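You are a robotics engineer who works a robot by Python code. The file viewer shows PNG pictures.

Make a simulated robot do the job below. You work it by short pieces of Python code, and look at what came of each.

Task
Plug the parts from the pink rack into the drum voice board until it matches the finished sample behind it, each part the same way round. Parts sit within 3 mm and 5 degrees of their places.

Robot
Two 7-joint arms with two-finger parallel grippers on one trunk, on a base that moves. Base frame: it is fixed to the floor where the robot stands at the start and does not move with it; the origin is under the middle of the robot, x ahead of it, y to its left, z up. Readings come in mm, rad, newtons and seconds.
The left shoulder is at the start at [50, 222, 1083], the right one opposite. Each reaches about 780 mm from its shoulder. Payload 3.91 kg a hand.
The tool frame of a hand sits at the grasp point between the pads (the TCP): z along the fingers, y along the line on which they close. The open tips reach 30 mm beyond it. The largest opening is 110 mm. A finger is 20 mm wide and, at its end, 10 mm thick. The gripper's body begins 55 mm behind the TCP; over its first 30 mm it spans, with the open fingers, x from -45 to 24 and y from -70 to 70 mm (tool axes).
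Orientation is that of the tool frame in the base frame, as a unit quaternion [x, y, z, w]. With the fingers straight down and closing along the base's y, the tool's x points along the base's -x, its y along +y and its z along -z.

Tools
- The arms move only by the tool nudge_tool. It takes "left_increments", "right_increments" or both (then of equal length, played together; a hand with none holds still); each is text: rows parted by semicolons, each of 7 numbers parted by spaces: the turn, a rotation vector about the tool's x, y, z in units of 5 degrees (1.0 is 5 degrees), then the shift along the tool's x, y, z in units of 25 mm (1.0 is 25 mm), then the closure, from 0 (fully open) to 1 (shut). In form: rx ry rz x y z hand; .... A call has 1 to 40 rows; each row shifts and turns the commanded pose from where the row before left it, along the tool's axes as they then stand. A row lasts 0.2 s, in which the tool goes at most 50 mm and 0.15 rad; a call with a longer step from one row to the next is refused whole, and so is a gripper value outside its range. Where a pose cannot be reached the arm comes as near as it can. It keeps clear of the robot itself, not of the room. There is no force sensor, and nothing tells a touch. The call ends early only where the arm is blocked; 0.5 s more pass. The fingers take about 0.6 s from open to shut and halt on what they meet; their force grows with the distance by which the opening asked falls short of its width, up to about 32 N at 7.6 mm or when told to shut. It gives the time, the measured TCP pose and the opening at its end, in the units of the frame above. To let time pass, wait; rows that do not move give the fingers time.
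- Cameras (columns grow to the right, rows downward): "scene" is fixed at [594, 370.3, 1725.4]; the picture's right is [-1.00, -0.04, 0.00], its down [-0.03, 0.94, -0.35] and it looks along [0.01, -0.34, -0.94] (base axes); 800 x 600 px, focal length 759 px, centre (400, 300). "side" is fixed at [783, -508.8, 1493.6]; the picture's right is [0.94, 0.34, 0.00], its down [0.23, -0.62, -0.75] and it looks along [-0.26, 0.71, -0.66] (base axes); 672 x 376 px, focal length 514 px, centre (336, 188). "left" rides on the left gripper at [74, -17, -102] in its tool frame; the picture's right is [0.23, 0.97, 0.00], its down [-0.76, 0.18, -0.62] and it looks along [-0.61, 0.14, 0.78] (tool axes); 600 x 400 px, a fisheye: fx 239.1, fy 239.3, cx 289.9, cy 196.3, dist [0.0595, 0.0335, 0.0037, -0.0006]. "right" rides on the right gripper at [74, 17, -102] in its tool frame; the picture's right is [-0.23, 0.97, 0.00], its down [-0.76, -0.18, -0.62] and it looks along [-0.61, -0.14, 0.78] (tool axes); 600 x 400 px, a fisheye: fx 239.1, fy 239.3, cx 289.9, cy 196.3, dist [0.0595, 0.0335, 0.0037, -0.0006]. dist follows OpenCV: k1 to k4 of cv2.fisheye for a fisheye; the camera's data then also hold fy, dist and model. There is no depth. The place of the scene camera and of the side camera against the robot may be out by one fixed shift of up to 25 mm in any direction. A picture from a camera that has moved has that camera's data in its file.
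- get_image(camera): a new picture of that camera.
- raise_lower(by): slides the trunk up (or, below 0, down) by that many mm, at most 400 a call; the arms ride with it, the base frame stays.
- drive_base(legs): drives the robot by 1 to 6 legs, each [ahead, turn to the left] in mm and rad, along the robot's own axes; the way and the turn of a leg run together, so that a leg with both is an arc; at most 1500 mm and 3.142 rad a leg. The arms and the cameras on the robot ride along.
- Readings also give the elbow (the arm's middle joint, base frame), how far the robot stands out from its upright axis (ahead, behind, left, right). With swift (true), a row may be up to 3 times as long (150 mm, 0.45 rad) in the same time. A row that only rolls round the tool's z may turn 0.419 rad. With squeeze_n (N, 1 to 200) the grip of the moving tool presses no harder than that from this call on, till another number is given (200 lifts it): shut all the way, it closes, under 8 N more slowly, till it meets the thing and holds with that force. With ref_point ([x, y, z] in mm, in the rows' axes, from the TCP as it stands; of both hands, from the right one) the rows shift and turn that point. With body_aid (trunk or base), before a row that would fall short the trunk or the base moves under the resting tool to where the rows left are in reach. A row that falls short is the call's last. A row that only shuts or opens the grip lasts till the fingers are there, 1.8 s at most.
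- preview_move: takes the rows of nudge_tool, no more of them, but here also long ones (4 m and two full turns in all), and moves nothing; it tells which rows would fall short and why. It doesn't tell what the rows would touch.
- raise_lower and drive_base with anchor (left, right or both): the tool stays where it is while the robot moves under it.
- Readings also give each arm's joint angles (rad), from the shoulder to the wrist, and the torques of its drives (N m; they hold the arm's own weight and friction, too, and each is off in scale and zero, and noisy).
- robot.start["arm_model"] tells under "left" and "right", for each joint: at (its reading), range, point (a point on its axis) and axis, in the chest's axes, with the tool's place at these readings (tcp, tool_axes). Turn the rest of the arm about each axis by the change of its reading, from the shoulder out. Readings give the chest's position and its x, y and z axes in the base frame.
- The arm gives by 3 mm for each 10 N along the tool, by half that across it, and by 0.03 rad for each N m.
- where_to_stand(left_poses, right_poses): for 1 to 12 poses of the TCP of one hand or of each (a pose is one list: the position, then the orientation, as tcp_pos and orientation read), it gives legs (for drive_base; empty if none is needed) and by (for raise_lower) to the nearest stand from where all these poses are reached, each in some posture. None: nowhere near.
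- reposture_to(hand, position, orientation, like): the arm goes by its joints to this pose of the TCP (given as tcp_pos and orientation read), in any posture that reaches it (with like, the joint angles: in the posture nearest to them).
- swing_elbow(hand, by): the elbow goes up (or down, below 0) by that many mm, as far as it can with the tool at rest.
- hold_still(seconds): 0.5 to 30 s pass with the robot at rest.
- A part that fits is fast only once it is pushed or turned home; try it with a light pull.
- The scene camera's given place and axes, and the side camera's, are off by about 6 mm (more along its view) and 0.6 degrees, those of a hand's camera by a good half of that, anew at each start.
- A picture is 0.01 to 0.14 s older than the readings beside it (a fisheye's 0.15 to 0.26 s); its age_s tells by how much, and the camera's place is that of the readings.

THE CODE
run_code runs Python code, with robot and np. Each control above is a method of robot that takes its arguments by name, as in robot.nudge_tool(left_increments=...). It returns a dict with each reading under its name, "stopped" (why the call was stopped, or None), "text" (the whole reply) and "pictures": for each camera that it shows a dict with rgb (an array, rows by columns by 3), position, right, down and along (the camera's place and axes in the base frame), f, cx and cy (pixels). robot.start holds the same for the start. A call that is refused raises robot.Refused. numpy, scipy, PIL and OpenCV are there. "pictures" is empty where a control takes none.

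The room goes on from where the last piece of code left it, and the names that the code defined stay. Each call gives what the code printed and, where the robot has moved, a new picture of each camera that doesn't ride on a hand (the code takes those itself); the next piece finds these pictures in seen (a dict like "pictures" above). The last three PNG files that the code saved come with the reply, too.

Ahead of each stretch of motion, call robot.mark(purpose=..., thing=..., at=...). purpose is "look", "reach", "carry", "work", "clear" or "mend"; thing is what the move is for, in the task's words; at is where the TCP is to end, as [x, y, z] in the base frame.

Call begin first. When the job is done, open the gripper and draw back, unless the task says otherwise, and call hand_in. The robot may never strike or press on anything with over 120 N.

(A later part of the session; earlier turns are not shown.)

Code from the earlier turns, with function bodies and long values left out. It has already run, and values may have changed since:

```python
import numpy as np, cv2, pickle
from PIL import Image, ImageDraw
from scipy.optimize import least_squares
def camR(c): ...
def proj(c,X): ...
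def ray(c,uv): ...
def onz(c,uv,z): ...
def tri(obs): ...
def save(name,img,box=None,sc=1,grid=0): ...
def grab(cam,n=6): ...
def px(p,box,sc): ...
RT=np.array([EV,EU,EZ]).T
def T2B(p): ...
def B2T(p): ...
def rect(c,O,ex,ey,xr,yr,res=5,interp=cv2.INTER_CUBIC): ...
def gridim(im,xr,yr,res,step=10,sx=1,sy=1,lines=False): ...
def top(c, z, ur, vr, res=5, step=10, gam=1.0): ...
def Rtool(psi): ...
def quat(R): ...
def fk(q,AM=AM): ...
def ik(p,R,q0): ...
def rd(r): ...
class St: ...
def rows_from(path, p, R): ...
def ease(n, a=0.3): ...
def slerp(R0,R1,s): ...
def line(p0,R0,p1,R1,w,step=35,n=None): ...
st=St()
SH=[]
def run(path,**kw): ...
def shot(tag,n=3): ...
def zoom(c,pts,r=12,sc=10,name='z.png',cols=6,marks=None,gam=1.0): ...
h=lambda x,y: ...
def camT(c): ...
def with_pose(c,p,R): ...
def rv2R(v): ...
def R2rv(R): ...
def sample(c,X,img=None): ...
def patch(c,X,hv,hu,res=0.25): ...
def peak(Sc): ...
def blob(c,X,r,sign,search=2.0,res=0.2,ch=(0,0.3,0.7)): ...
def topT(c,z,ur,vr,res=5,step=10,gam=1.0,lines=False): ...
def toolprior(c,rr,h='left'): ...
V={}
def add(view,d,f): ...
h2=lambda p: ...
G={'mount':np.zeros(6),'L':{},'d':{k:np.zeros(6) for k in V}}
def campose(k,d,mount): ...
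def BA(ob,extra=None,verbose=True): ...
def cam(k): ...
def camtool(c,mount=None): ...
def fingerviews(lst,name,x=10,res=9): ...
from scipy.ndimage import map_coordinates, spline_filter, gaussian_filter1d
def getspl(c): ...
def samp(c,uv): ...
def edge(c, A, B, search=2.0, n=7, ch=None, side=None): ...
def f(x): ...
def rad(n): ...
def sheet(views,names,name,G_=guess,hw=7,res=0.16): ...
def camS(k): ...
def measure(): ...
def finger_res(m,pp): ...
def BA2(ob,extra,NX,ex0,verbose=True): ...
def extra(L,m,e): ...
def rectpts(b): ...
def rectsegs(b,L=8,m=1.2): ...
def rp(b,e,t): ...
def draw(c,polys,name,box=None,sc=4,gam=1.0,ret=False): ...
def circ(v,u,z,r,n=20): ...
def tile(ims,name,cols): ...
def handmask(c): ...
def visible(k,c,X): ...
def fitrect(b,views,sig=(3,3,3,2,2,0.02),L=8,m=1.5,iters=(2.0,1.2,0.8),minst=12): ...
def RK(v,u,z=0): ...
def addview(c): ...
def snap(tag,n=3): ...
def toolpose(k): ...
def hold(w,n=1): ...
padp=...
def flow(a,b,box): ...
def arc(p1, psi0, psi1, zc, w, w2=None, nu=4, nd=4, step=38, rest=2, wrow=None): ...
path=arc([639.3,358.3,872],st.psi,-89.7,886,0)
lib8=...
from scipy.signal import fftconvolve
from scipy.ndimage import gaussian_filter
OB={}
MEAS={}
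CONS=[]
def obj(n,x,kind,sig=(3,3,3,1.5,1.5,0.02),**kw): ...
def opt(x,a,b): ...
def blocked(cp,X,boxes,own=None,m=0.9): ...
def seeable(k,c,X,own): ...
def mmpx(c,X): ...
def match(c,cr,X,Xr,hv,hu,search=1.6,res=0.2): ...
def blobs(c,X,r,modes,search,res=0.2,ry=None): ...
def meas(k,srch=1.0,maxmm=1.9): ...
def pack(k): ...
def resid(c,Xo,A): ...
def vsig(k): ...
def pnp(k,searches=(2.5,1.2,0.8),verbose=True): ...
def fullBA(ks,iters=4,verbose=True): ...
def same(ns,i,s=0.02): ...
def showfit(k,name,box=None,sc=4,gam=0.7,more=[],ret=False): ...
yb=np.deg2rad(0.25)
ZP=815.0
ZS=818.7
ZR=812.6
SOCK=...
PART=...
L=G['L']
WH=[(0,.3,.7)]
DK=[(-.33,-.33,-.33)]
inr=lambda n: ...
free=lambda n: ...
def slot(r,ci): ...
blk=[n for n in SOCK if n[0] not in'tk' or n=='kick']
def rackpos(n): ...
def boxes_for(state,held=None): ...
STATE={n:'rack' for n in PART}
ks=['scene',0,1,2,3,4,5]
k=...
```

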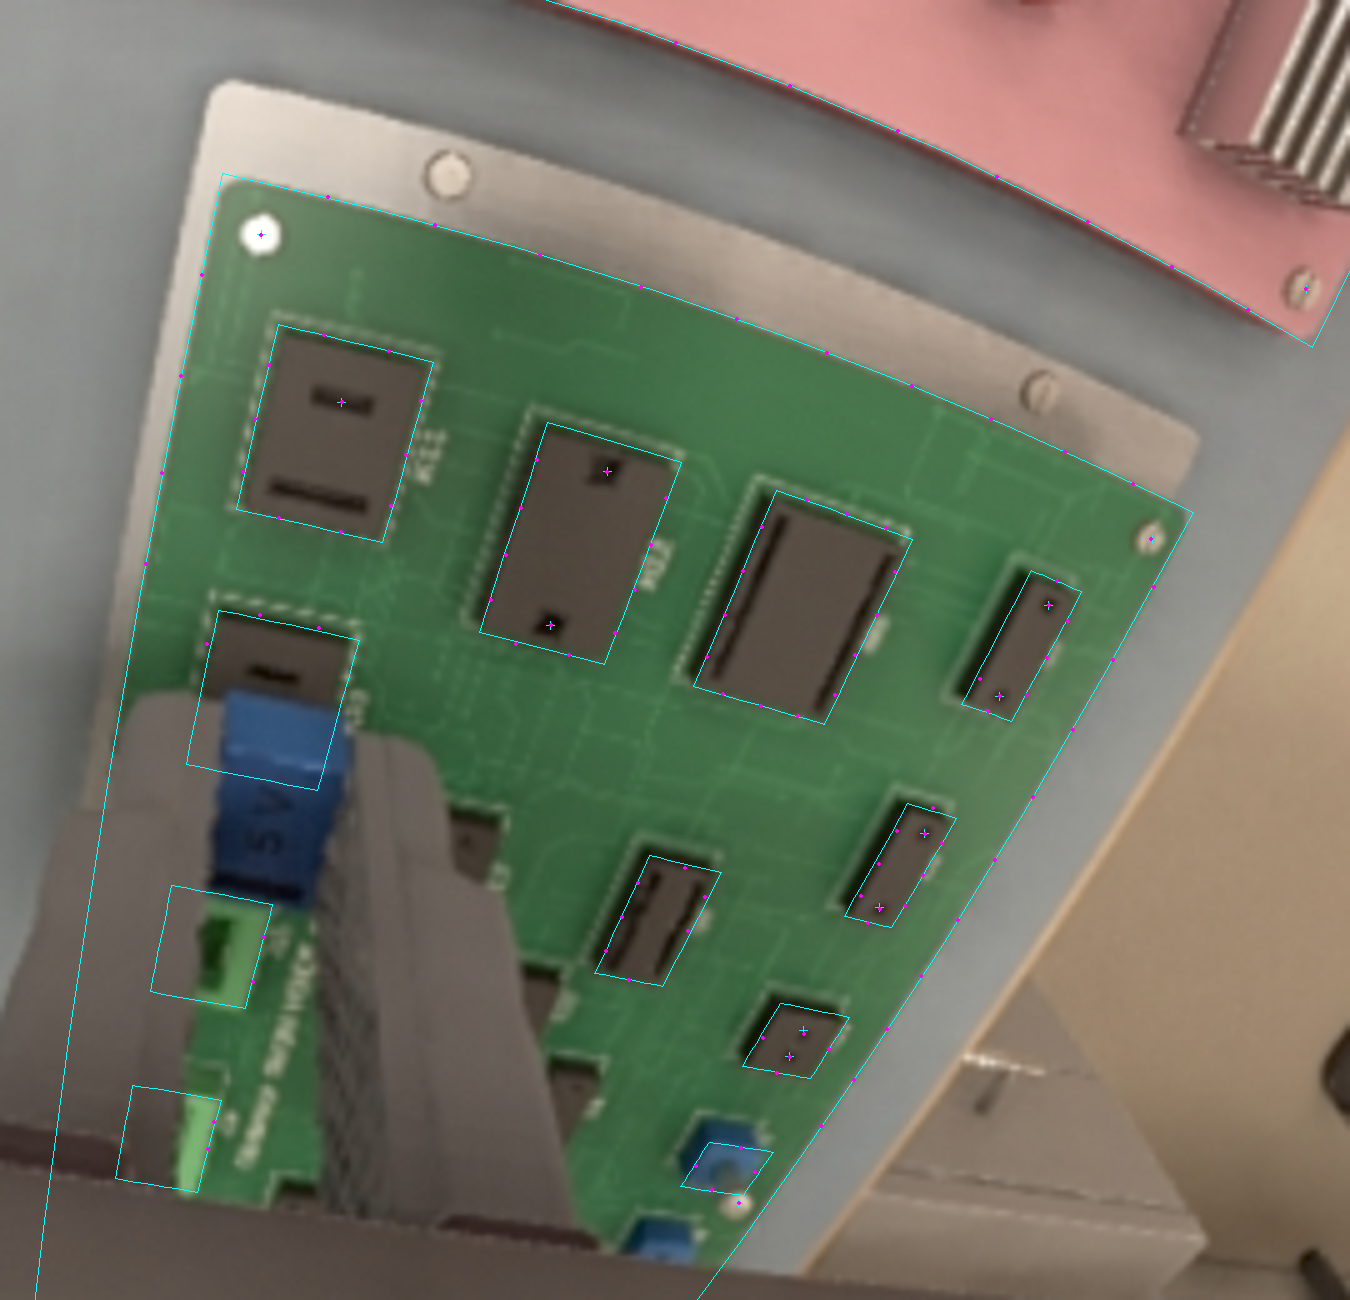

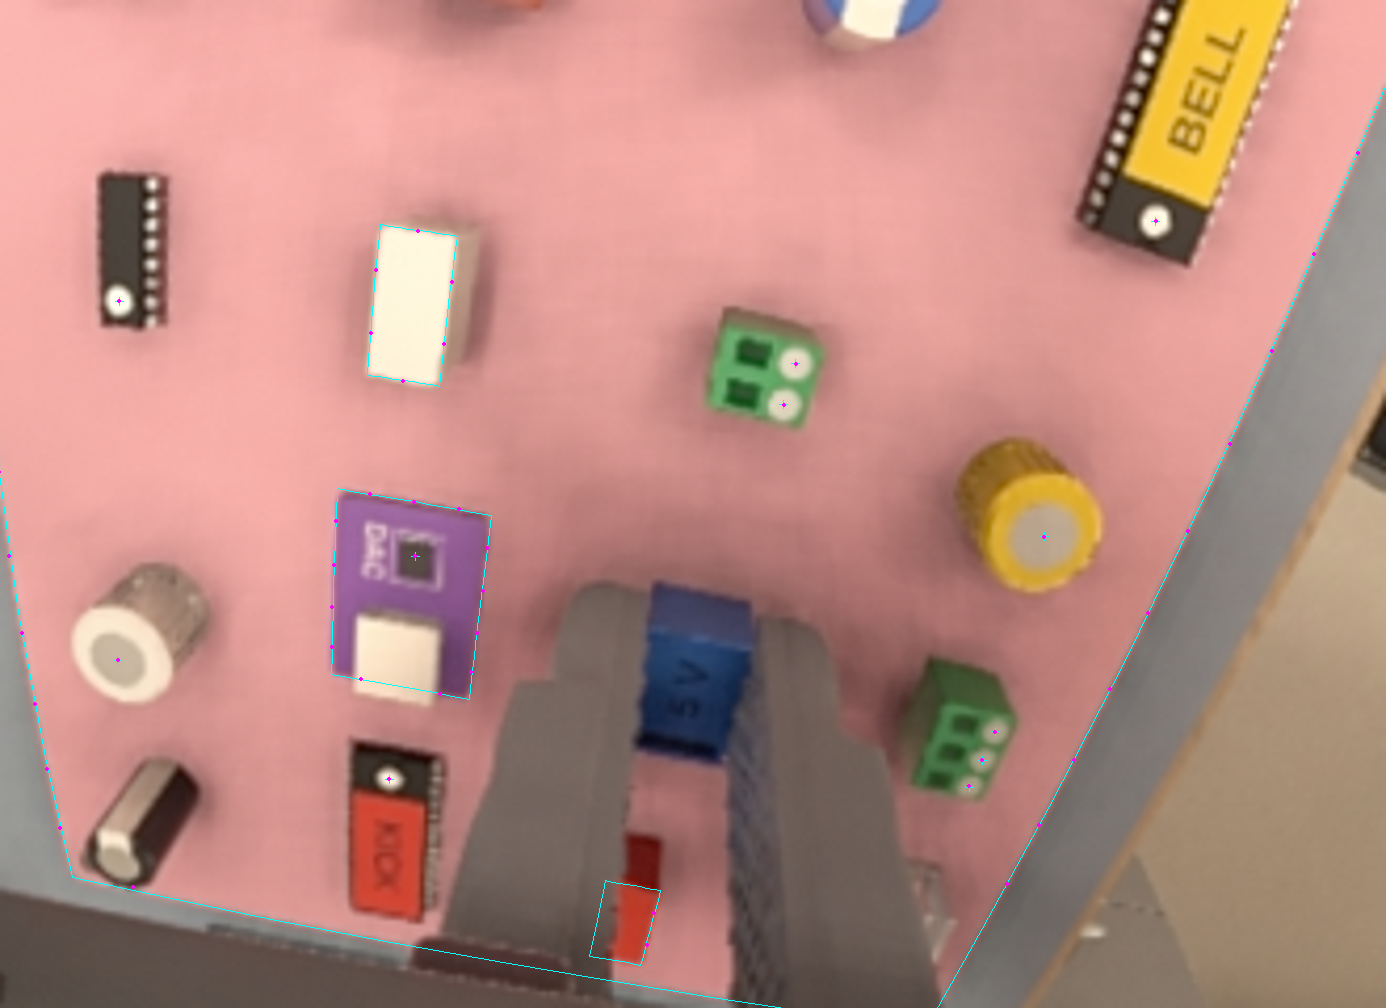

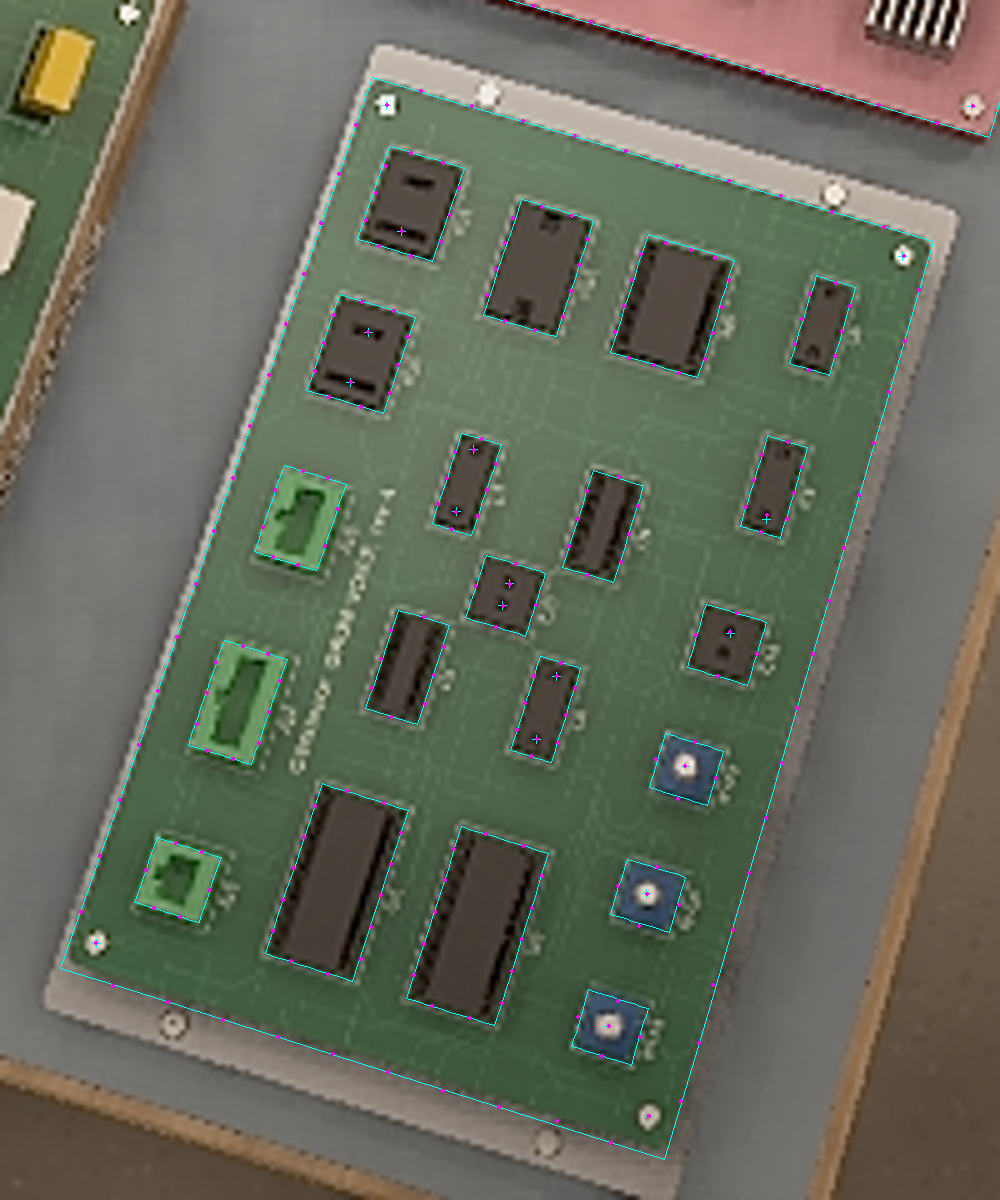

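```python
src=open('lib8.py').read()
src=src.replace("""                    r=edge(c,A,B,srch,ch=o.get('ch'),side=side)
                    if r and r[2]>o.get('minst',8): out.append((n,*ab((ts[i]+ts[i+1])/2),*r[0],*r[1],o.get('sg',0.25)))""",
"""                    dv=c['position']-A; tn=(dv@side)/dv[2]; ch=o.get('ch'); sg_=o.get('sg',0.25)*max(1,sc/0.9 if k!='scene' else 1)
                    if 'near' in o:
                        wpx=tn*o['h']/sc
                        ch=o['near'] if wpx>0.3 else o['farch']
                        if -0.3<wpx<1.3: sg_*=2
                    r=ridge(c,A,B,srch) if o.get('ridge') else edge(c,A,B,srch,ch=ch,side=side)
                    if r and r[2]>o.get('minst',8): out.append((n,*ab((ts[i]+ts[i+1])/2),*r[0],*r[1],sg_))""")
src=src.replace("        if 'views' in o and k not in o['views']: continue\n","        if 'views' in o and k not in o['views']: continue\n        if o.get('hand') and not isinstance(k,int): continue\n")
src+=r'''
def ridge(c,A,B,search=1.0,n=11):
    uv=proj(c,A+np.linspace(0,1,n)[:,None]*(B-A)); t=uv[-1]-uv[0]; t/=np.linalg.norm(t); nr=np.array([-t[1],t[0]])
    s=np.arange(-search-1.5,search+1.5001,0.1)
    pr=samp(c,uv[:,None,:]+s[None,:,None]*nr).mean(0)@np.array([.6,0,.4]); pr=gaussian_filter1d(pr,2,mode='nearest')
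    m=pr[14:-14]; i=np.argmax(m)
    if i in(0,len(m)-1): return None
    d=s[14+i]+0.1*0.5*(m[i-1]-m[i+1])/(m[i-1]-2*m[i]+m[i+1])
    return proj(c,(A+B)/2)[0]+d*nr,nr,m[i]-max(pr[i],pr[i+28]),d
'''
open('lib8.py','w').write(src)
_ob,_c=dict(OB),list(CONS); exec(src); OB.update(_ob); CONS+= _c
# scene gets its own copies of the rectangles: same centre, own size
for n in list(OB):
    o=OB[n]
    if o['kind']=='rect':
        o2={a:b for a,b in o.items() if a not in('x','x0','kind','sig','sd')}; obj('S'+n,o['x'],'rect',views=['scene'],**o2); o['hand']=True
        for i in(0,1,2): same([n,'S'+n],i,0.01)
        same([n,'S'+n],5,1e-5)
        for i in(3,4): same([n,'S'+n],i,0.3 if n in('rack','pcb') else 1.0)
for n in blk:
    o=OB['s_'+n]; o.update(near=(-.8,-.4,-.3),farch=(-.7,.7,0),h=4,minst=5); o['x'][3:5]-=1.0; o['x'][2]=818.7; o['x0']=o['x'].copy()
for n in('t2','t3','t4'): OB['s_'+n].update(near=(-.4,-.8,-.3),farch=(-.4,-.8,-.3),h=7)
for n in('kr','kw','ky'): OB['s_'+n].update(near=(-.3,-.4,-.8),farch=(0,.5,-.85),h=6)
for n in SOCK:
    x=OB['s_'+n]['x']; ex=3.2 if n in blk else 2.6
    obj('o_'+n,[x[0],x[1],815,x[3]+ex,x[4]+ex,x[5]],'rect',ridge=True,hand=True,minst=6,sg=0.2,L=7)
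    for i in(0,1): same(['s_'+n,'o_'+n],i,0.01)
    same(['pcb','o_'+n],5,1e-5); same(['pcb','o_'+n],2,0.4)
    CONS.append(({('o_'+n,3):1,('s_'+n,3):-1,('o_'+n,4):-1,('s_'+n,4):1},0,0.15))
same(['o_'+n for n in SOCK],2,0.005)
for n in blk[1:]: CONS.append(({('o_'+n,3):1,('s_'+n,3):-1,('o_'+blk[0],3):-1,('s_'+blk[0],3):1},0,0.2))
for n in OB:
    if n.startswith('h_'): OB[n]['hand']=True
for k in V: V[k]['boxes']=boxes_for(V[k]['state'],toolpose(k)[0]-[0,0,35.3] if k in(4,5) else None)
for sr in (1.5,1.2,1.0,0.8):
    for k in ks: meas(k,sr)
    fullBA(ks,3,sr==0.8)
def table(pre):
    for n,o in OB.items():
        if n.startswith(pre): print(n,o['x'][:5].round(2),round(np.rad2deg(o['x'][5]),2),o['sd'][:3].round(2),sum(q[0]==n for k in MEAS for q in MEAS[k]))
table(('rack','pcb','s_','o_','h_o','h_s','p_b','bs'))
showfit(5,'a.png',(230,0,500,260),5)
```

```text
mount [-4.08  4.43  2.98 -2.27  0.49  2.37] [0.24 0.13 0.21 0.73 1.01 0.8 ] pad [ 9.8  -9.62  0.    0.79 -0.  ] cost 204 1185
scene 376 med 0.05 [ -3.  -21.3  -3.    0.7   9.8   5.8] 
0 254 med 0.12 [-0.  -0.1 -0.3 -0.1  0.2 -0.9] -cmd [-0.15 -0.35 -0.38] [-0.02 -0.03  0.12]
1 184 med 0.13 [ 0.3  0.6 -0.3 -0.3 -0.8 -4.5] -cmd [-0.78 -0.3   0.72] [ 0.05  0.01 -0.33]
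2 76 med 0.04 [ 0.3  0.7 -0.  -0.4 -1.3  1.1] -cmd [-0.19 -0.55 -0.43] [ 0.11 -0.01  0.  ]
3 67 med 0.04 [ 0.3 -1.   1.7 -0.3  0.7  1.4] -cmd [-0.94 -1.05  2.26] [ 0.02 -0.04  0.24]
4 63 med 0.04 [-0.1 -0.5 -0.2  0.8  1.3  0.9] -cmd [-0.73 -0.78  0.15] [-0.02 -0.15  0.25]
5 165 med 0.06 [-1.1 -0.2 -0.3 -0.  -0.9  0.5] -cmd [-0.8  -0.26  0.01] [ 0.04 -0.03  0.13]
rack [598.11 145.39 813.13 175.2  236.96] 0.12 [0.22 0.26 0.29] 142
pcb [587.64 400.7  814.26 143.44 216.29] 0.09 [0.23 0.27 0.27] 66
bs0 [653.55 298.64 815.75   0.     0.  ] 0.0 [0.25 0.27 0.37] 4
bs1 [522.13 298.31 815.75   0.     0.  ] 0.0 [0.27 0.26 0.37] 8
bs2 [521.91 501.14 815.75   0.     0.  ] 0.0 [0.4  0.43 0.37] 2
bs3 [653.23 501.59 815.75   0.     0.  ] 0.0 [0.42 0.44 0.37] 2
p_brelay [577.2  189.5  828.34  14.82  19.16] -0.12 [0.21 0.28 0.41] 24
s_t2 [639.14 483.43 821.93  15.45  15.  ] 0.09 [0.36 0.35 0.78] 0
s_t4 [639.4  443.62 821.93  15.45  23.6 ] 0.09 [0.3  0.33 0.78] 1
s_t3 [639.57 399.15 821.93  15.45  20.92] 0.09 [0.27 0.31 0.78] 2
s_brelay [639.18 358.43 818.9   18.14  22.96] 0.09 [0.23 0.26 0.25] 6
s_orelay [639.26 320.68 818.9   18.14  22.96] 0.09 [0.22 0.24 0.25] 14
s_bell [604.87 473.53 818.9   20.38  38.2 ] 0.09 [0.28 0.34 0.25] 0
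s_chipA [604.96 424.   818.9   12.22  22.78] 0.09 [0.26 0.33 0.25] 0
s_fred [605.3  380.3  818.9    9.    21.12] 0.09 [0.24 0.32 0.25] 10
s_sink [605.52 326.64 818.9   17.77  28.  ] 0.09 [0.2  0.23 0.25] 35
s_cblack [588.26 402.08 818.9   14.32  14.17] 0.09 [0.29 0.32 0.25] 1
s_kick [571.18 473.44 818.9   20.38  38.2 ] 0.09 [0.28 0.34 0.25] 3
s_fblue [571.39 423.87 818.9    9.    21.12] 0.09 [0.26 0.33 0.25] 3
s_chipD [571.52 380.27 818.9   12.22  22.78] 0.09 [0.22 0.27 0.25] 15
s_dac [571.62 326.57 818.9   21.8   27.76] 0.09 [0.21 0.23 0.25] 35
s_ky [535.8  485.76 821.82  13.09  12.42] 0.09 [0.34 0.36 0.4 ] 2
s_kw [536.   456.54 821.82  13.09  12.42] 0.09 [0.31 0.34 0.4 ] 2
s_kr [536.03 427.36 821.82  13.09  12.42] 0.09 [0.28 0.31 0.4 ] 5
s_cblue [535.56 398.15 818.9   14.32  14.17] 0.09 [0.26 0.29 0.25] 5
s_fwhite [535.73 360.4  818.9    8.99  21.12] 0.09 [0.23 0.26 0.25] 16
s_fyellow [535.75 320.51 818.9    8.99  21.12] 0.09 [0.22 0.25 0.25] 20
h_sink0 [605.28 315.59 818.9    0.     0.  ] 0.0 [0.27 0.29 0.25] 6
h_sink1 [605.46 337.4  818.9    0.     0.  ] 0.0 [0.28 0.3  0.25] 6
h_orelay0 [639.59 315.66 818.9    0.     0.  ] 0.0 [0.27 0.29 0.25] 4
h_orelay1 [638.9 326.8 818.9   0.    0. ] 0.0 [3.   3.   0.25] 0
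o_t2 [639.14 483.43 814.28  17.83  17.38] 0.09 [0.36 0.35 0.26] 0
o_t4 [639.4  443.62 814.28  18.43  26.58] 0.09 [0.3  0.33 0.26] 0
o_t3 [639.57 399.15 814.28  17.99  23.46] 0.09 [0.27 0.31 0.26] 0
o_brelay [639.18 358.43 814.28  21.17  26.  ] 0.09 [0.23 0.26 0.26] 6
o_orelay [639.26 320.68 814.28  21.24  26.11] 0.09 [0.22 0.24 0.26] 11
o_bell [604.87 473.53 814.28  23.4   41.22] 0.09 [0.28 0.34 0.26] 0
o_chipA [604.96 424.   814.28  15.25  25.81] 0.09 [0.26 0.33 0.26] 2
o_fred [605.3  380.3  814.28  12.01  24.14] 0.09 [0.24 0.32 0.26] 9
o_sink [605.52 326.64 814.28  21.04  31.31] 0.09 [0.2  0.23 0.26] 19
o_cblack [588.26 402.08 814.28  17.37  17.22] 0.09 [0.29 0.32 0.26] 2
o_kick [571.18 473.44 814.28  23.4   41.21] 0.09 [0.28 0.34 0.26] 5
o_fblue [571.39 423.87 814.28  12.02  24.15] 0.09 [0.26 0.33 0.26] 2
o_chipD [571.52 380.27 814.28  15.07  25.63] 0.09 [0.22 0.27 0.26] 11
o_dac [571.62 326.57 814.28  24.79  30.79] 0.09 [0.21 0.23 0.26] 15
o_ky [535.8  485.76 814.28  16.69  16.01] 0.09 [0.34 0.36 0.26] 1
o_kw [536.   456.54 814.28  16.13  15.46] 0.09 [0.31 0.34 0.26] 0
o_kr [536.03 427.36 814.28  14.42  13.75] 0.09 [0.28 0.31 0.26] 2
o_cblue [535.56 398.15 814.28  17.33  17.19] 0.09 [0.26 0.29 0.26] 7
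o_fwhite [535.73 360.4  814.28  11.98  24.1 ] 0.09 [0.23 0.26 0.26] 10
o_fyellow [535.75 320.5  814.28  12.01  24.18] 0.09 [0.22 0.25 0.26] 11
at 12 s; pictures: a.png
```

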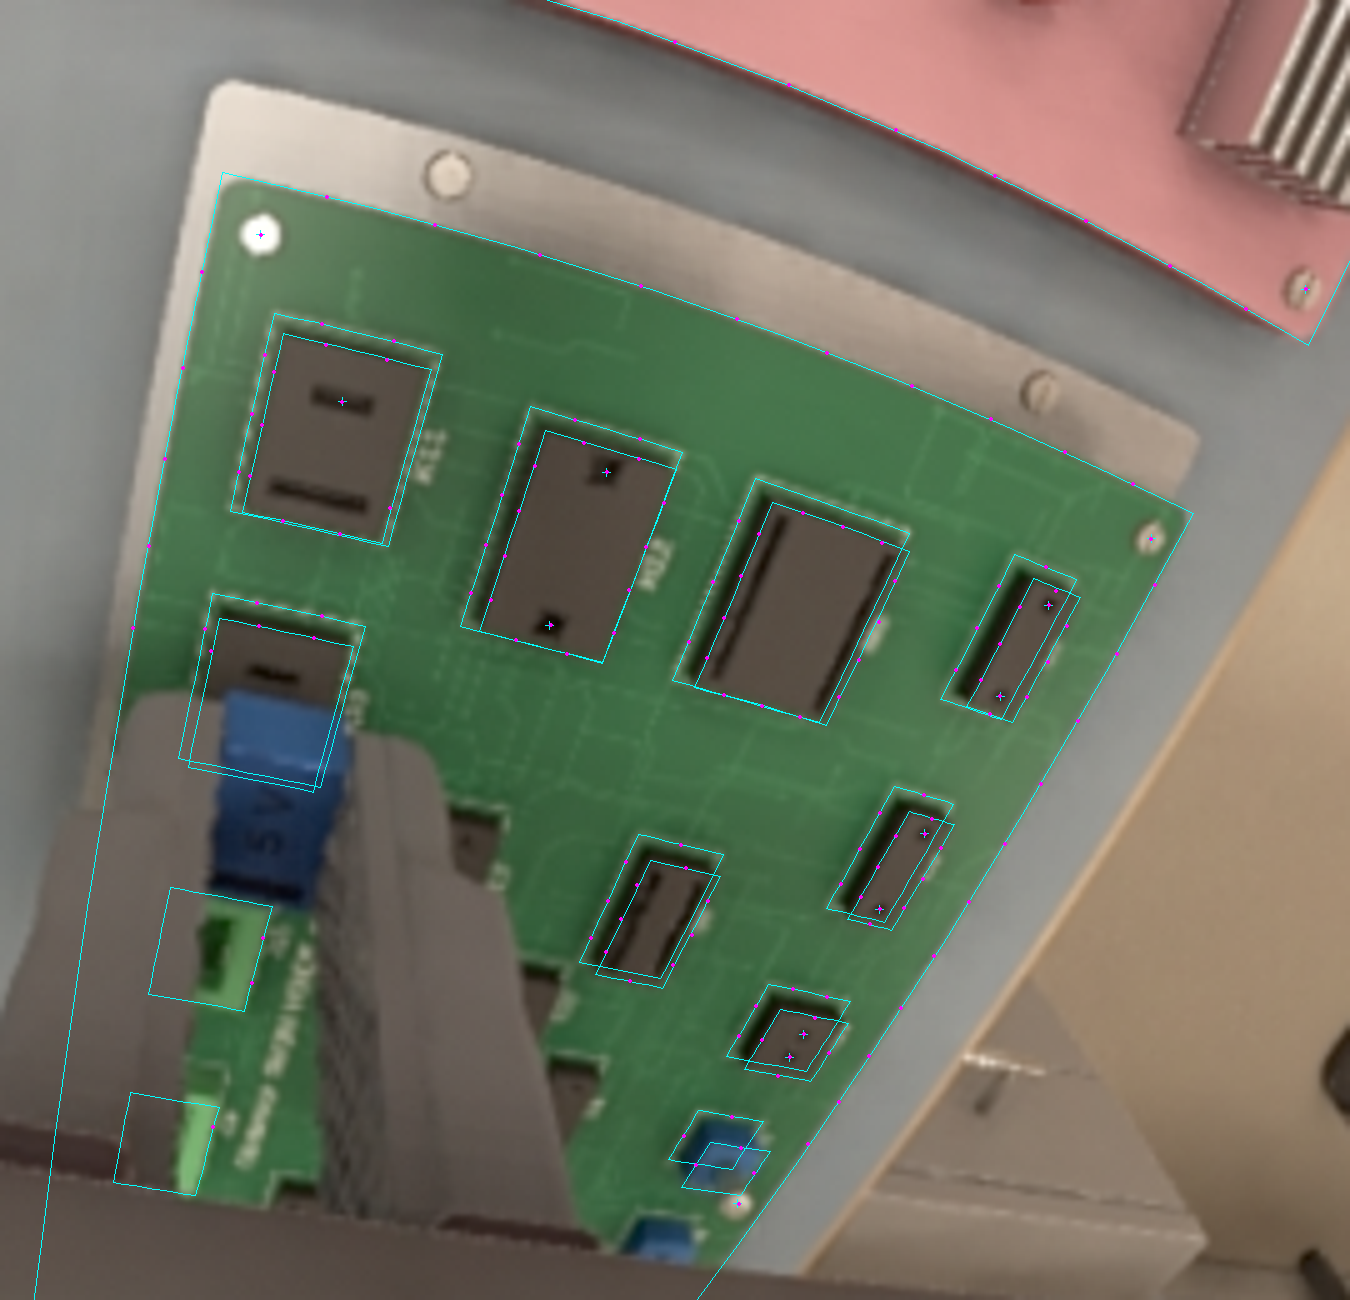

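```python
def ctool(k):
    c=camtool(V[k]); c['spl']=getspl(V[k]); return c
def boxlines(x,y,zb,lx,ly,hh,yaw=0):
    t=rectpts([x,y,zb-hh,lx,ly,yaw]); b=rectpts([x,y,zb,lx,ly,yaw])
    return [t,[b[0],b[1]],[t[0],b[0]],[t[1],b[1]]]
def handpic(k,polys,name=None,box=(255,122,320,195),sc=13,gam=0.6):
    return draw(ctool(k),polys,name,box,sc,gam,name is None)
def xedge(k,x,z,y0,y1,srch=1.5,ch=None):
    # tool x of a crosswise edge that lies at tool height z
    c=ctool(k); r=edge(c,[x,y0,z],[x,y1,z],srch,ch=ch,side=np.array([1.,0,0]))
    if r is None: return np.nan
    return onz(c,r[0],z)[0][0]
def yedge(k,y,A,B,srch=1.5,ch=None):
    # tool y of an edge that runs from (x,z)=A to B
    c=ctool(k); r=edge(c,[A[0],y,A[1]],[B[0],y,B[1]],srch,ch=ch,side=np.array([0,1.,0]))
    if r is None: return np.nan
    M=np.array([(A[0]+B[0])/2,y,(A[1]+B[1])/2]); g=(proj(c,M+[0,1,0])[0]-proj(c,M)[0])@r[1]
    return y+r[3]/g
for k in(4,5):
    print([round(xedge(k,9.5,35.3,a,a+4),2) for a in(-6,-2,2)],[round(xedge(k,9.5,20.1,a,a+4),2) for a in(-6,-2,2)],[round(xedge(k,-9.5,20.1,a,a+4),2) for a in(-6,-2,2)])
    print(yedge(k,-7.5,(9.5,34),(9.5,22)),yedge(k,7.5,(9.5,34),(9.5,22)),yedge(k,-7.5,(8,20.1),(-8,20.1)),yedge(k,7.5,(8,20.1),(-8,20.1)))
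tile([handpic(k,boxlines(0,0,35.3,19,15,15.2),sc=10) for k in(4,5)],'a.png',2)
cs=dict(cam('scene')); cs['rgb']=grab('scene',4)['rgb']; cs.pop('spl',None)
p=slot('C',1); print(p)
x=OB['s_orelay']['x']
tile([topT(cs,p[2],(p[1]-15,p[1]+15),(p[0]-15,p[0]+15),15,5),topT(camS('scene'),x[2],(x[1]-15,x[1]+15),(x[0]-15,x[0]+15),15,5,0.6),topT(camS(5),x[2],(x[1]-15,x[1]+15),(x[0]-15,x[0]+15),15,5,0.6)],'b.png',3)
```

```text
[np.float64(9.22), np.float64(9.15), np.float64(9.04)] [np.float64(8.99), np.float64(8.79), np.float64(8.8)] [np.float64(-9.98), np.float64(-9.98), np.float64(-9.92)]
-7.375119208923818 6.877107737732388 -6.6667909259768985 6.873485584258826
[np.float64(9.4), np.float64(9.32), np.float64(9.23)] [np.float64(8.98), np.float64(8.78), np.float64(8.82)] [np.float64(-10.28), np.float64(-10.3), np.float64(-9.66)]
-7.4958939533511035 8.164201663373182 -6.697481379986415 6.942745887948433
[577.1012 190.1518 813.1278]
at 12 s; pictures: a.png, b.png
```

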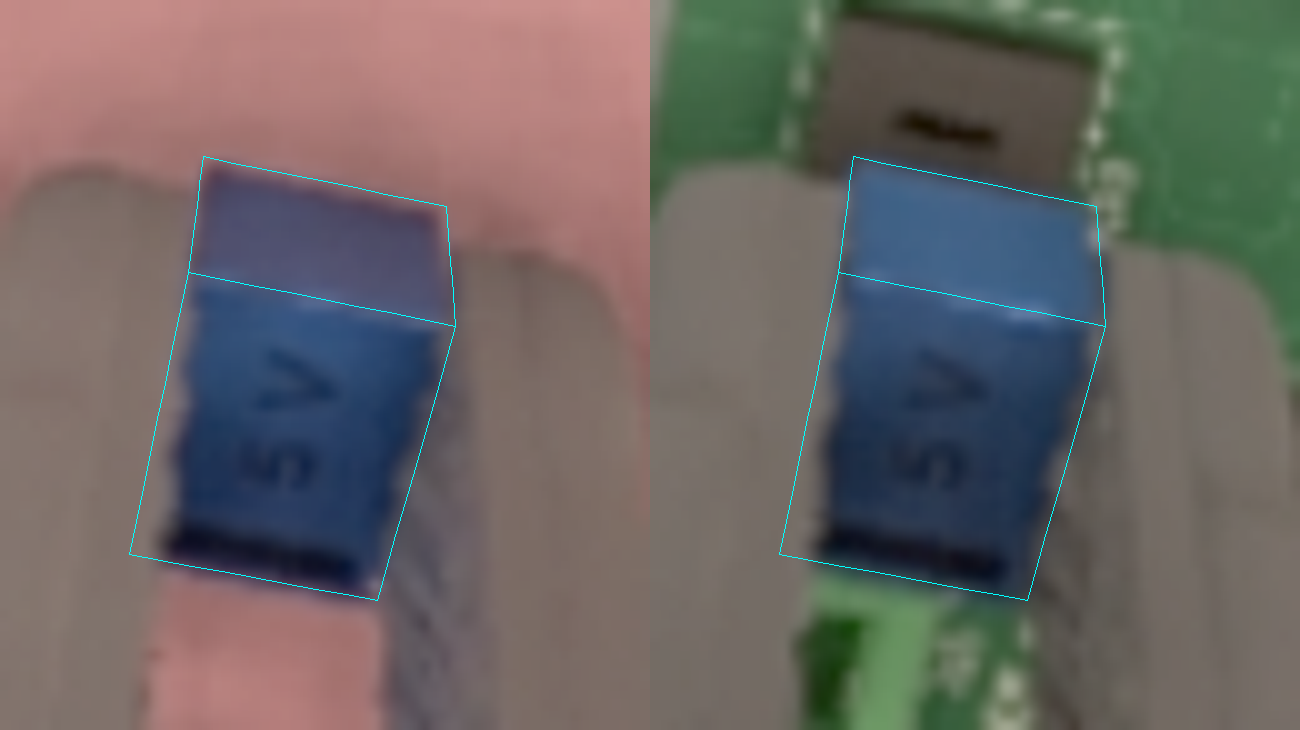

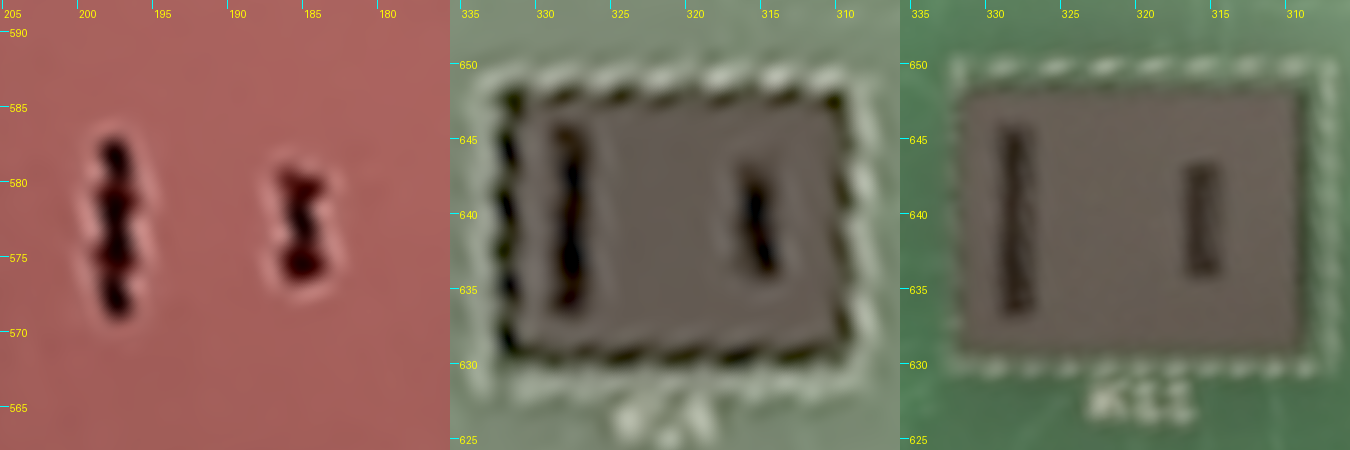

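```python
st.held=None
def snap2(tag,n=3,fit=True,searches=(2.5,1.2,0.8)):
    k=snap(tag,n); V[k]['state']=dict(STATE)
    hp=None
    if st.held is not None:
        p,R=toolpose(k); hp=p+R@st.held
    V[k]['boxes']=boxes_for(V[k]['state'],hp)
    if fit:
        # start from the command plus the last known offset
        G['d'][k][:3]=0.5*(B2T(st.p)+st.off-V[k]['prior'][0])
        pnp(k,searches)
    return k
def goto(p,psi,w=None,n=None,rest=2,step=12,**kw):
    w=st.w if w is None else w
    path=line(st.p,st.R,T2B(p),Rtool(psi),w,step=step,n=n); st.psi=psi
    return run(path+[path[-1]]*rest,**kw)
def partpose(k):
    p,R=toolpose(k); return p+R@st.held, np.rad2deg(np.arctan2(R[1,0],R[0,0]))
STATE['brelay']='hand'; st.held=np.array([-0.4,-0.1,35.3]); st.off=np.array([-0.8,-0.26,0])
goto([639.88,358.29,860.7],-90.04,n=3); k=snap2('pre_brelay')
q,ps=partpose(k); print('part-socket',(q-OB['s_brelay']['x'][:3]).round(2),ps)
print(st.r['left_joint torques'])
showfit(k,'a.png',(230,0,500,260),5)
```

```text
t 13.1 stop None cmd [639.9 358.3 860.7] read-cmd [ 0.4 -0.7  0. ] rot [ 0.09 -0.07  0.01] w 14.1 q7 -0.995 chest z 1088.3
view 6 pre_brelay n 160 med px 0.08 tool [638.83 357.03 860.64] -cmd [-1.05 -1.26 -0.06] rot-cmd [ 0.08 -0.07 -0.04] -read [-0.9 -0.4 -0.2] sd [0.05 0.06 0.11]
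part-socket [-0.2  -0.95  6.44] -90.083905672512
[8.45, 0.09, 6.06, -0.4, -0.05, 0.0, -0.01]
at 13 s; pictures: scene, side, a.png
```

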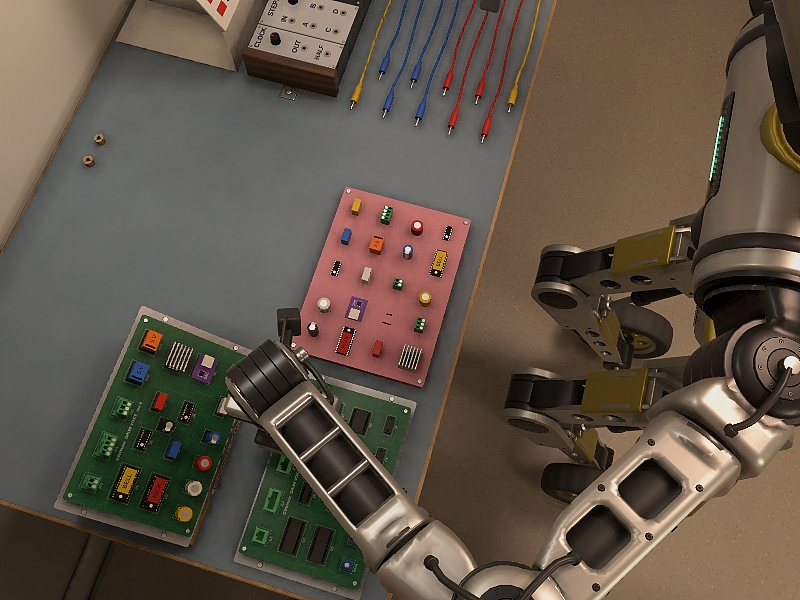

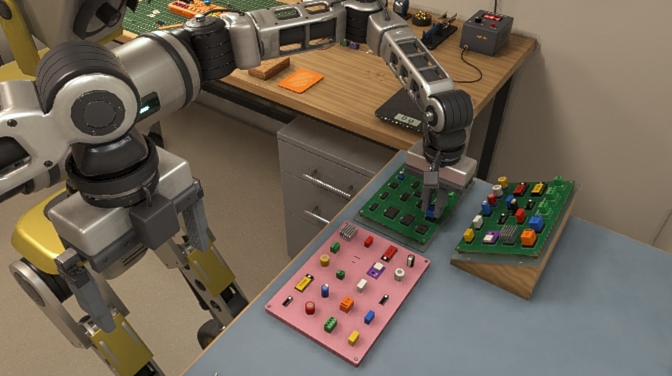

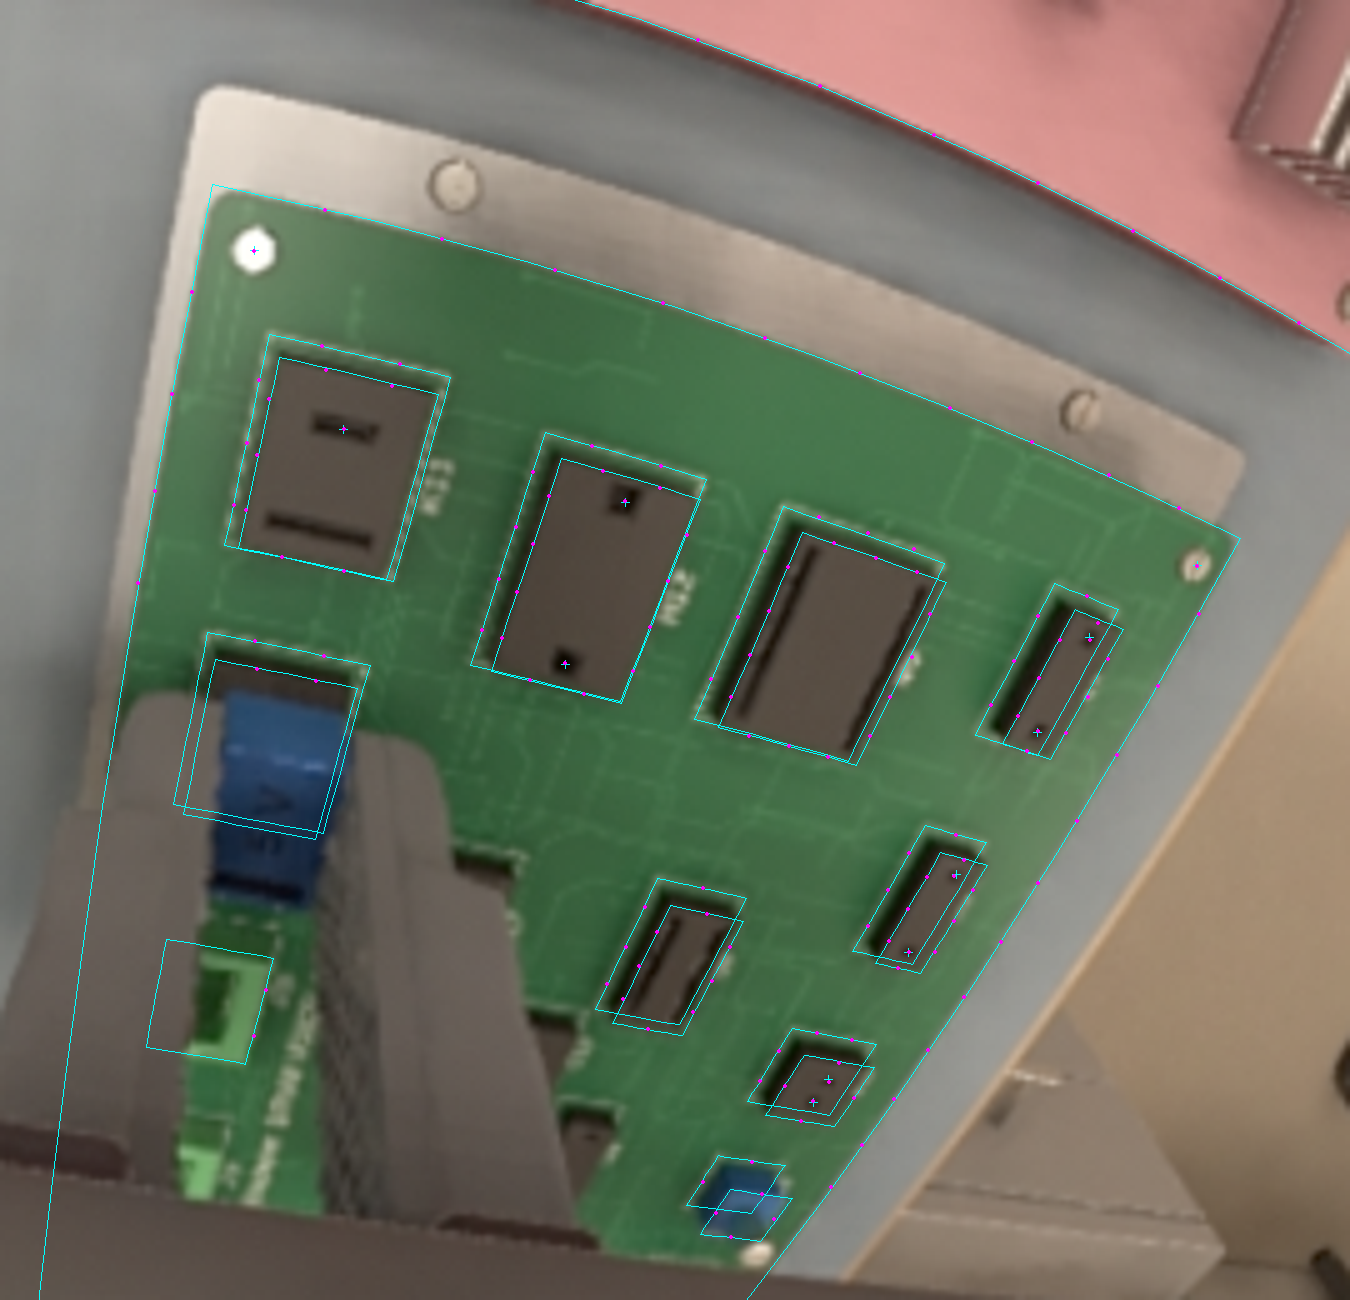

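```python
c_=B2T(st.p); goto(c_+[0.2,0.95,-2.0],-89.95,n=2); k=snap2('pre2_brelay')
q,ps=partpose(k); print('part-socket',(q-OB['s_brelay']['x'][:3]).round(2),ps)
print(st.r['left_joint torques'],st.r['left_joint angles'])
```

```text
t 14.0 stop None cmd [640.1 359.2 858.7] read-cmd [-0.1 -0.8 -1.4] rot [ 0.09 -0.07 -0.08] w 14.0 q7 -1.0 chest z 1088.3
view 7 pre2_brelay n 160 med px 0.10 tool [639.61 358.37 859.29] -cmd [-0.47 -0.87  0.59] rot-cmd [ 0.02 -0.07 -0.11] -read [ 0.2 -0.4  1.6] sd [0.05 0.06 0.11]
part-socket [0.57 0.35 5.09] -90.0564671890255
[8.32, -0.48, 5.88, -0.47, -0.09, -0.03, -0.05] [1.67, 1.063, -1.834, 1.646, -1.538, 1.391, -1.0]
at 14 s; pictures: scene, side
```

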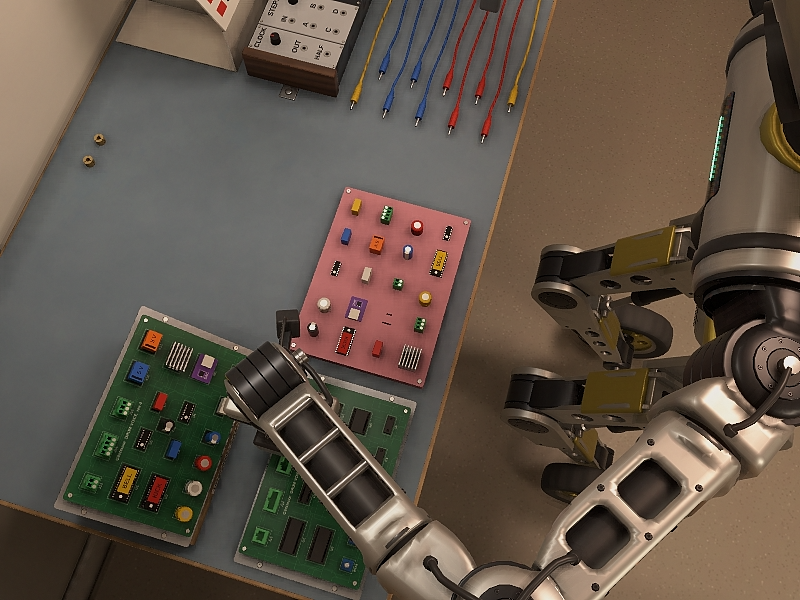

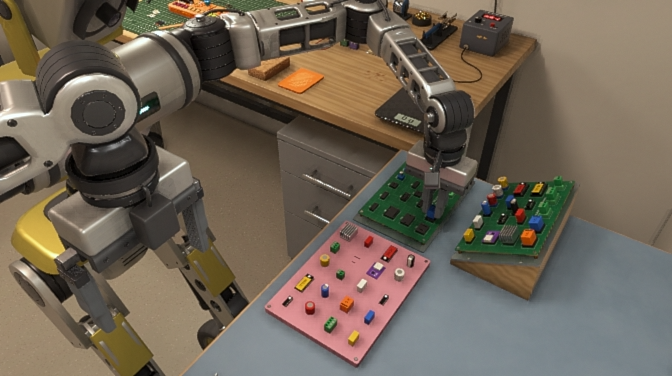

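```python
robot.mark(purpose='work',thing='blue relay into its socket',at=[float(x) for x in T2B([639.1,358.0,854.2])])
c_=B2T(st.p); goto([c_[0]-0.25,c_[1]-0.15,852.2],-89.9,n=4); k=snap2('in_brelay')
q,ps=partpose(k); print('part-socket',(q-OB['s_brelay']['x'][:3]).round(2),ps)
print(st.r['left_joint torques'],st.r['left_joint angles'])
tile([handpic(j,boxlines(-.4,-.1,35.3,19,15,15.2),sc=10) for j in(k-1,k)],'a.png',2)
```

```text
t 15.3 stop None cmd [639.8 359.1 852.2] read-cmd [-0.4 -0.8  2.3] rot [ 0.09 -0.07 -0.13] w 14.0 q7 -1.0 chest z 1088.4
view 8 in_brelay n 159 med px 0.09 tool [639.45 357.81 854.64] -cmd [-0.38 -1.28  2.44] rot-cmd [ 0.01 -0.07 -0.19] -read [-0.2  0.1  0.4] sd [0.04 0.05 0.1 ]
part-socket [ 0.42 -0.22  0.44] -90.0882542851525
[6.35, 0.48, 4.24, -0.56, -0.44, -0.16, -0.08] [1.66, 1.061, -1.836, 1.644, -1.541, 1.381, -1.0]
at 15 s; pictures: scene, side, a.png
```

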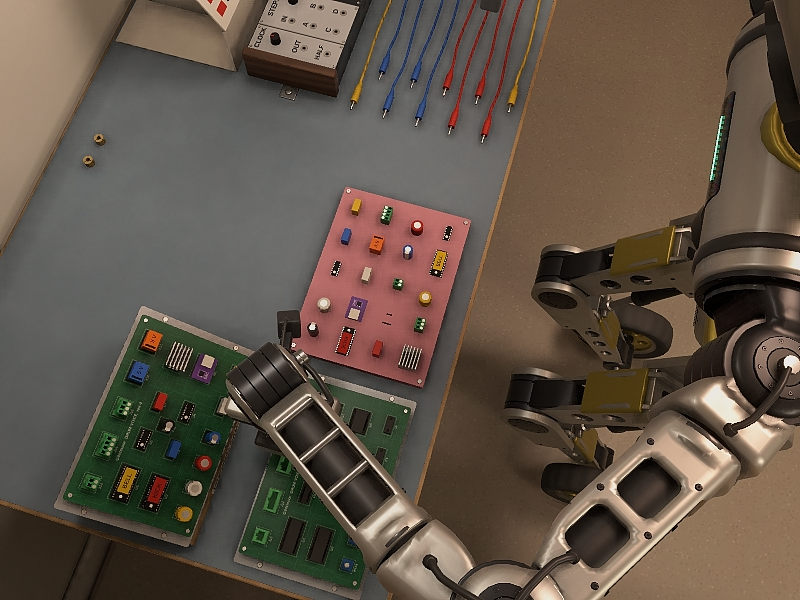

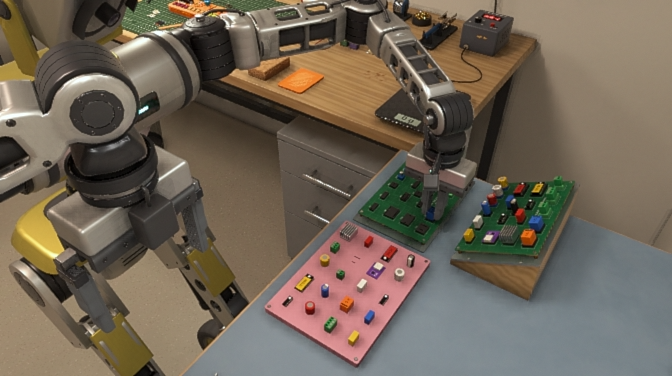

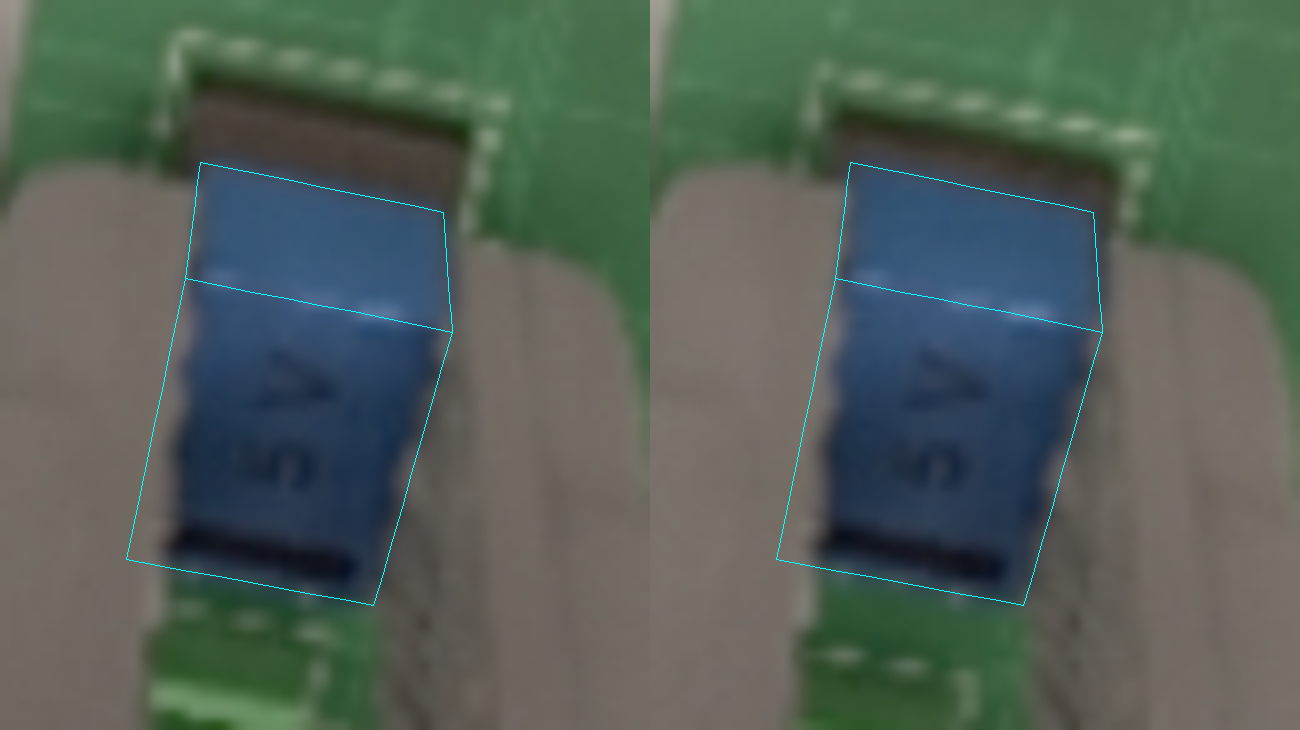

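```python
c_=B2T(st.p); goto([c_[0],c_[1],849.2],st.psi,n=2); k=snap2('in2_brelay')
q,ps=partpose(k); print('part-socket',(q-OB['s_brelay']['x'][:3]).round(2),ps)
print(st.r['left_joint torques'],st.r['left_joint angles'])
print(flow(SH[k-1]['rgb'],SH[k]['rgb'],(277,146,293,178)),flow(SH[5]['rgb'],SH[k]['rgb'],(277,146,293,178)))
tile([handpic(j,boxlines(-.4,-.1,35.3,19,15,15.2),sc=10) for j in(k-1,k)],'a.png',2)
```

```text
t 16.2 stop None cmd [639.8 359.1 849.2] read-cmd [-0.4 -0.8  5.3] rot [ 0.02 -0.16 -0.13] w 14.0 q7 -1.0 chest z 1088.0
view 9 in2_brelay n 158 med px 0.10 tool [639.43 357.81 854.59] -cmd [-0.4  -1.28  5.39] rot-cmd [-0.03 -0.16 -0.17] -read [-0.2  0.1  0.3] sd [0.04 0.05 0.1 ]
part-socket [ 0.46 -0.23  0.39] -90.07001326629302
[5.28, 0.1, 3.22, -0.7, -0.47, -0.24, -0.05] [1.658, 1.061, -1.834, 1.644, -1.543, 1.381, -1.0]
[-0.04  0.07] [0.06 0.5 ]
at 16 s; pictures: scene, side, a.png
```

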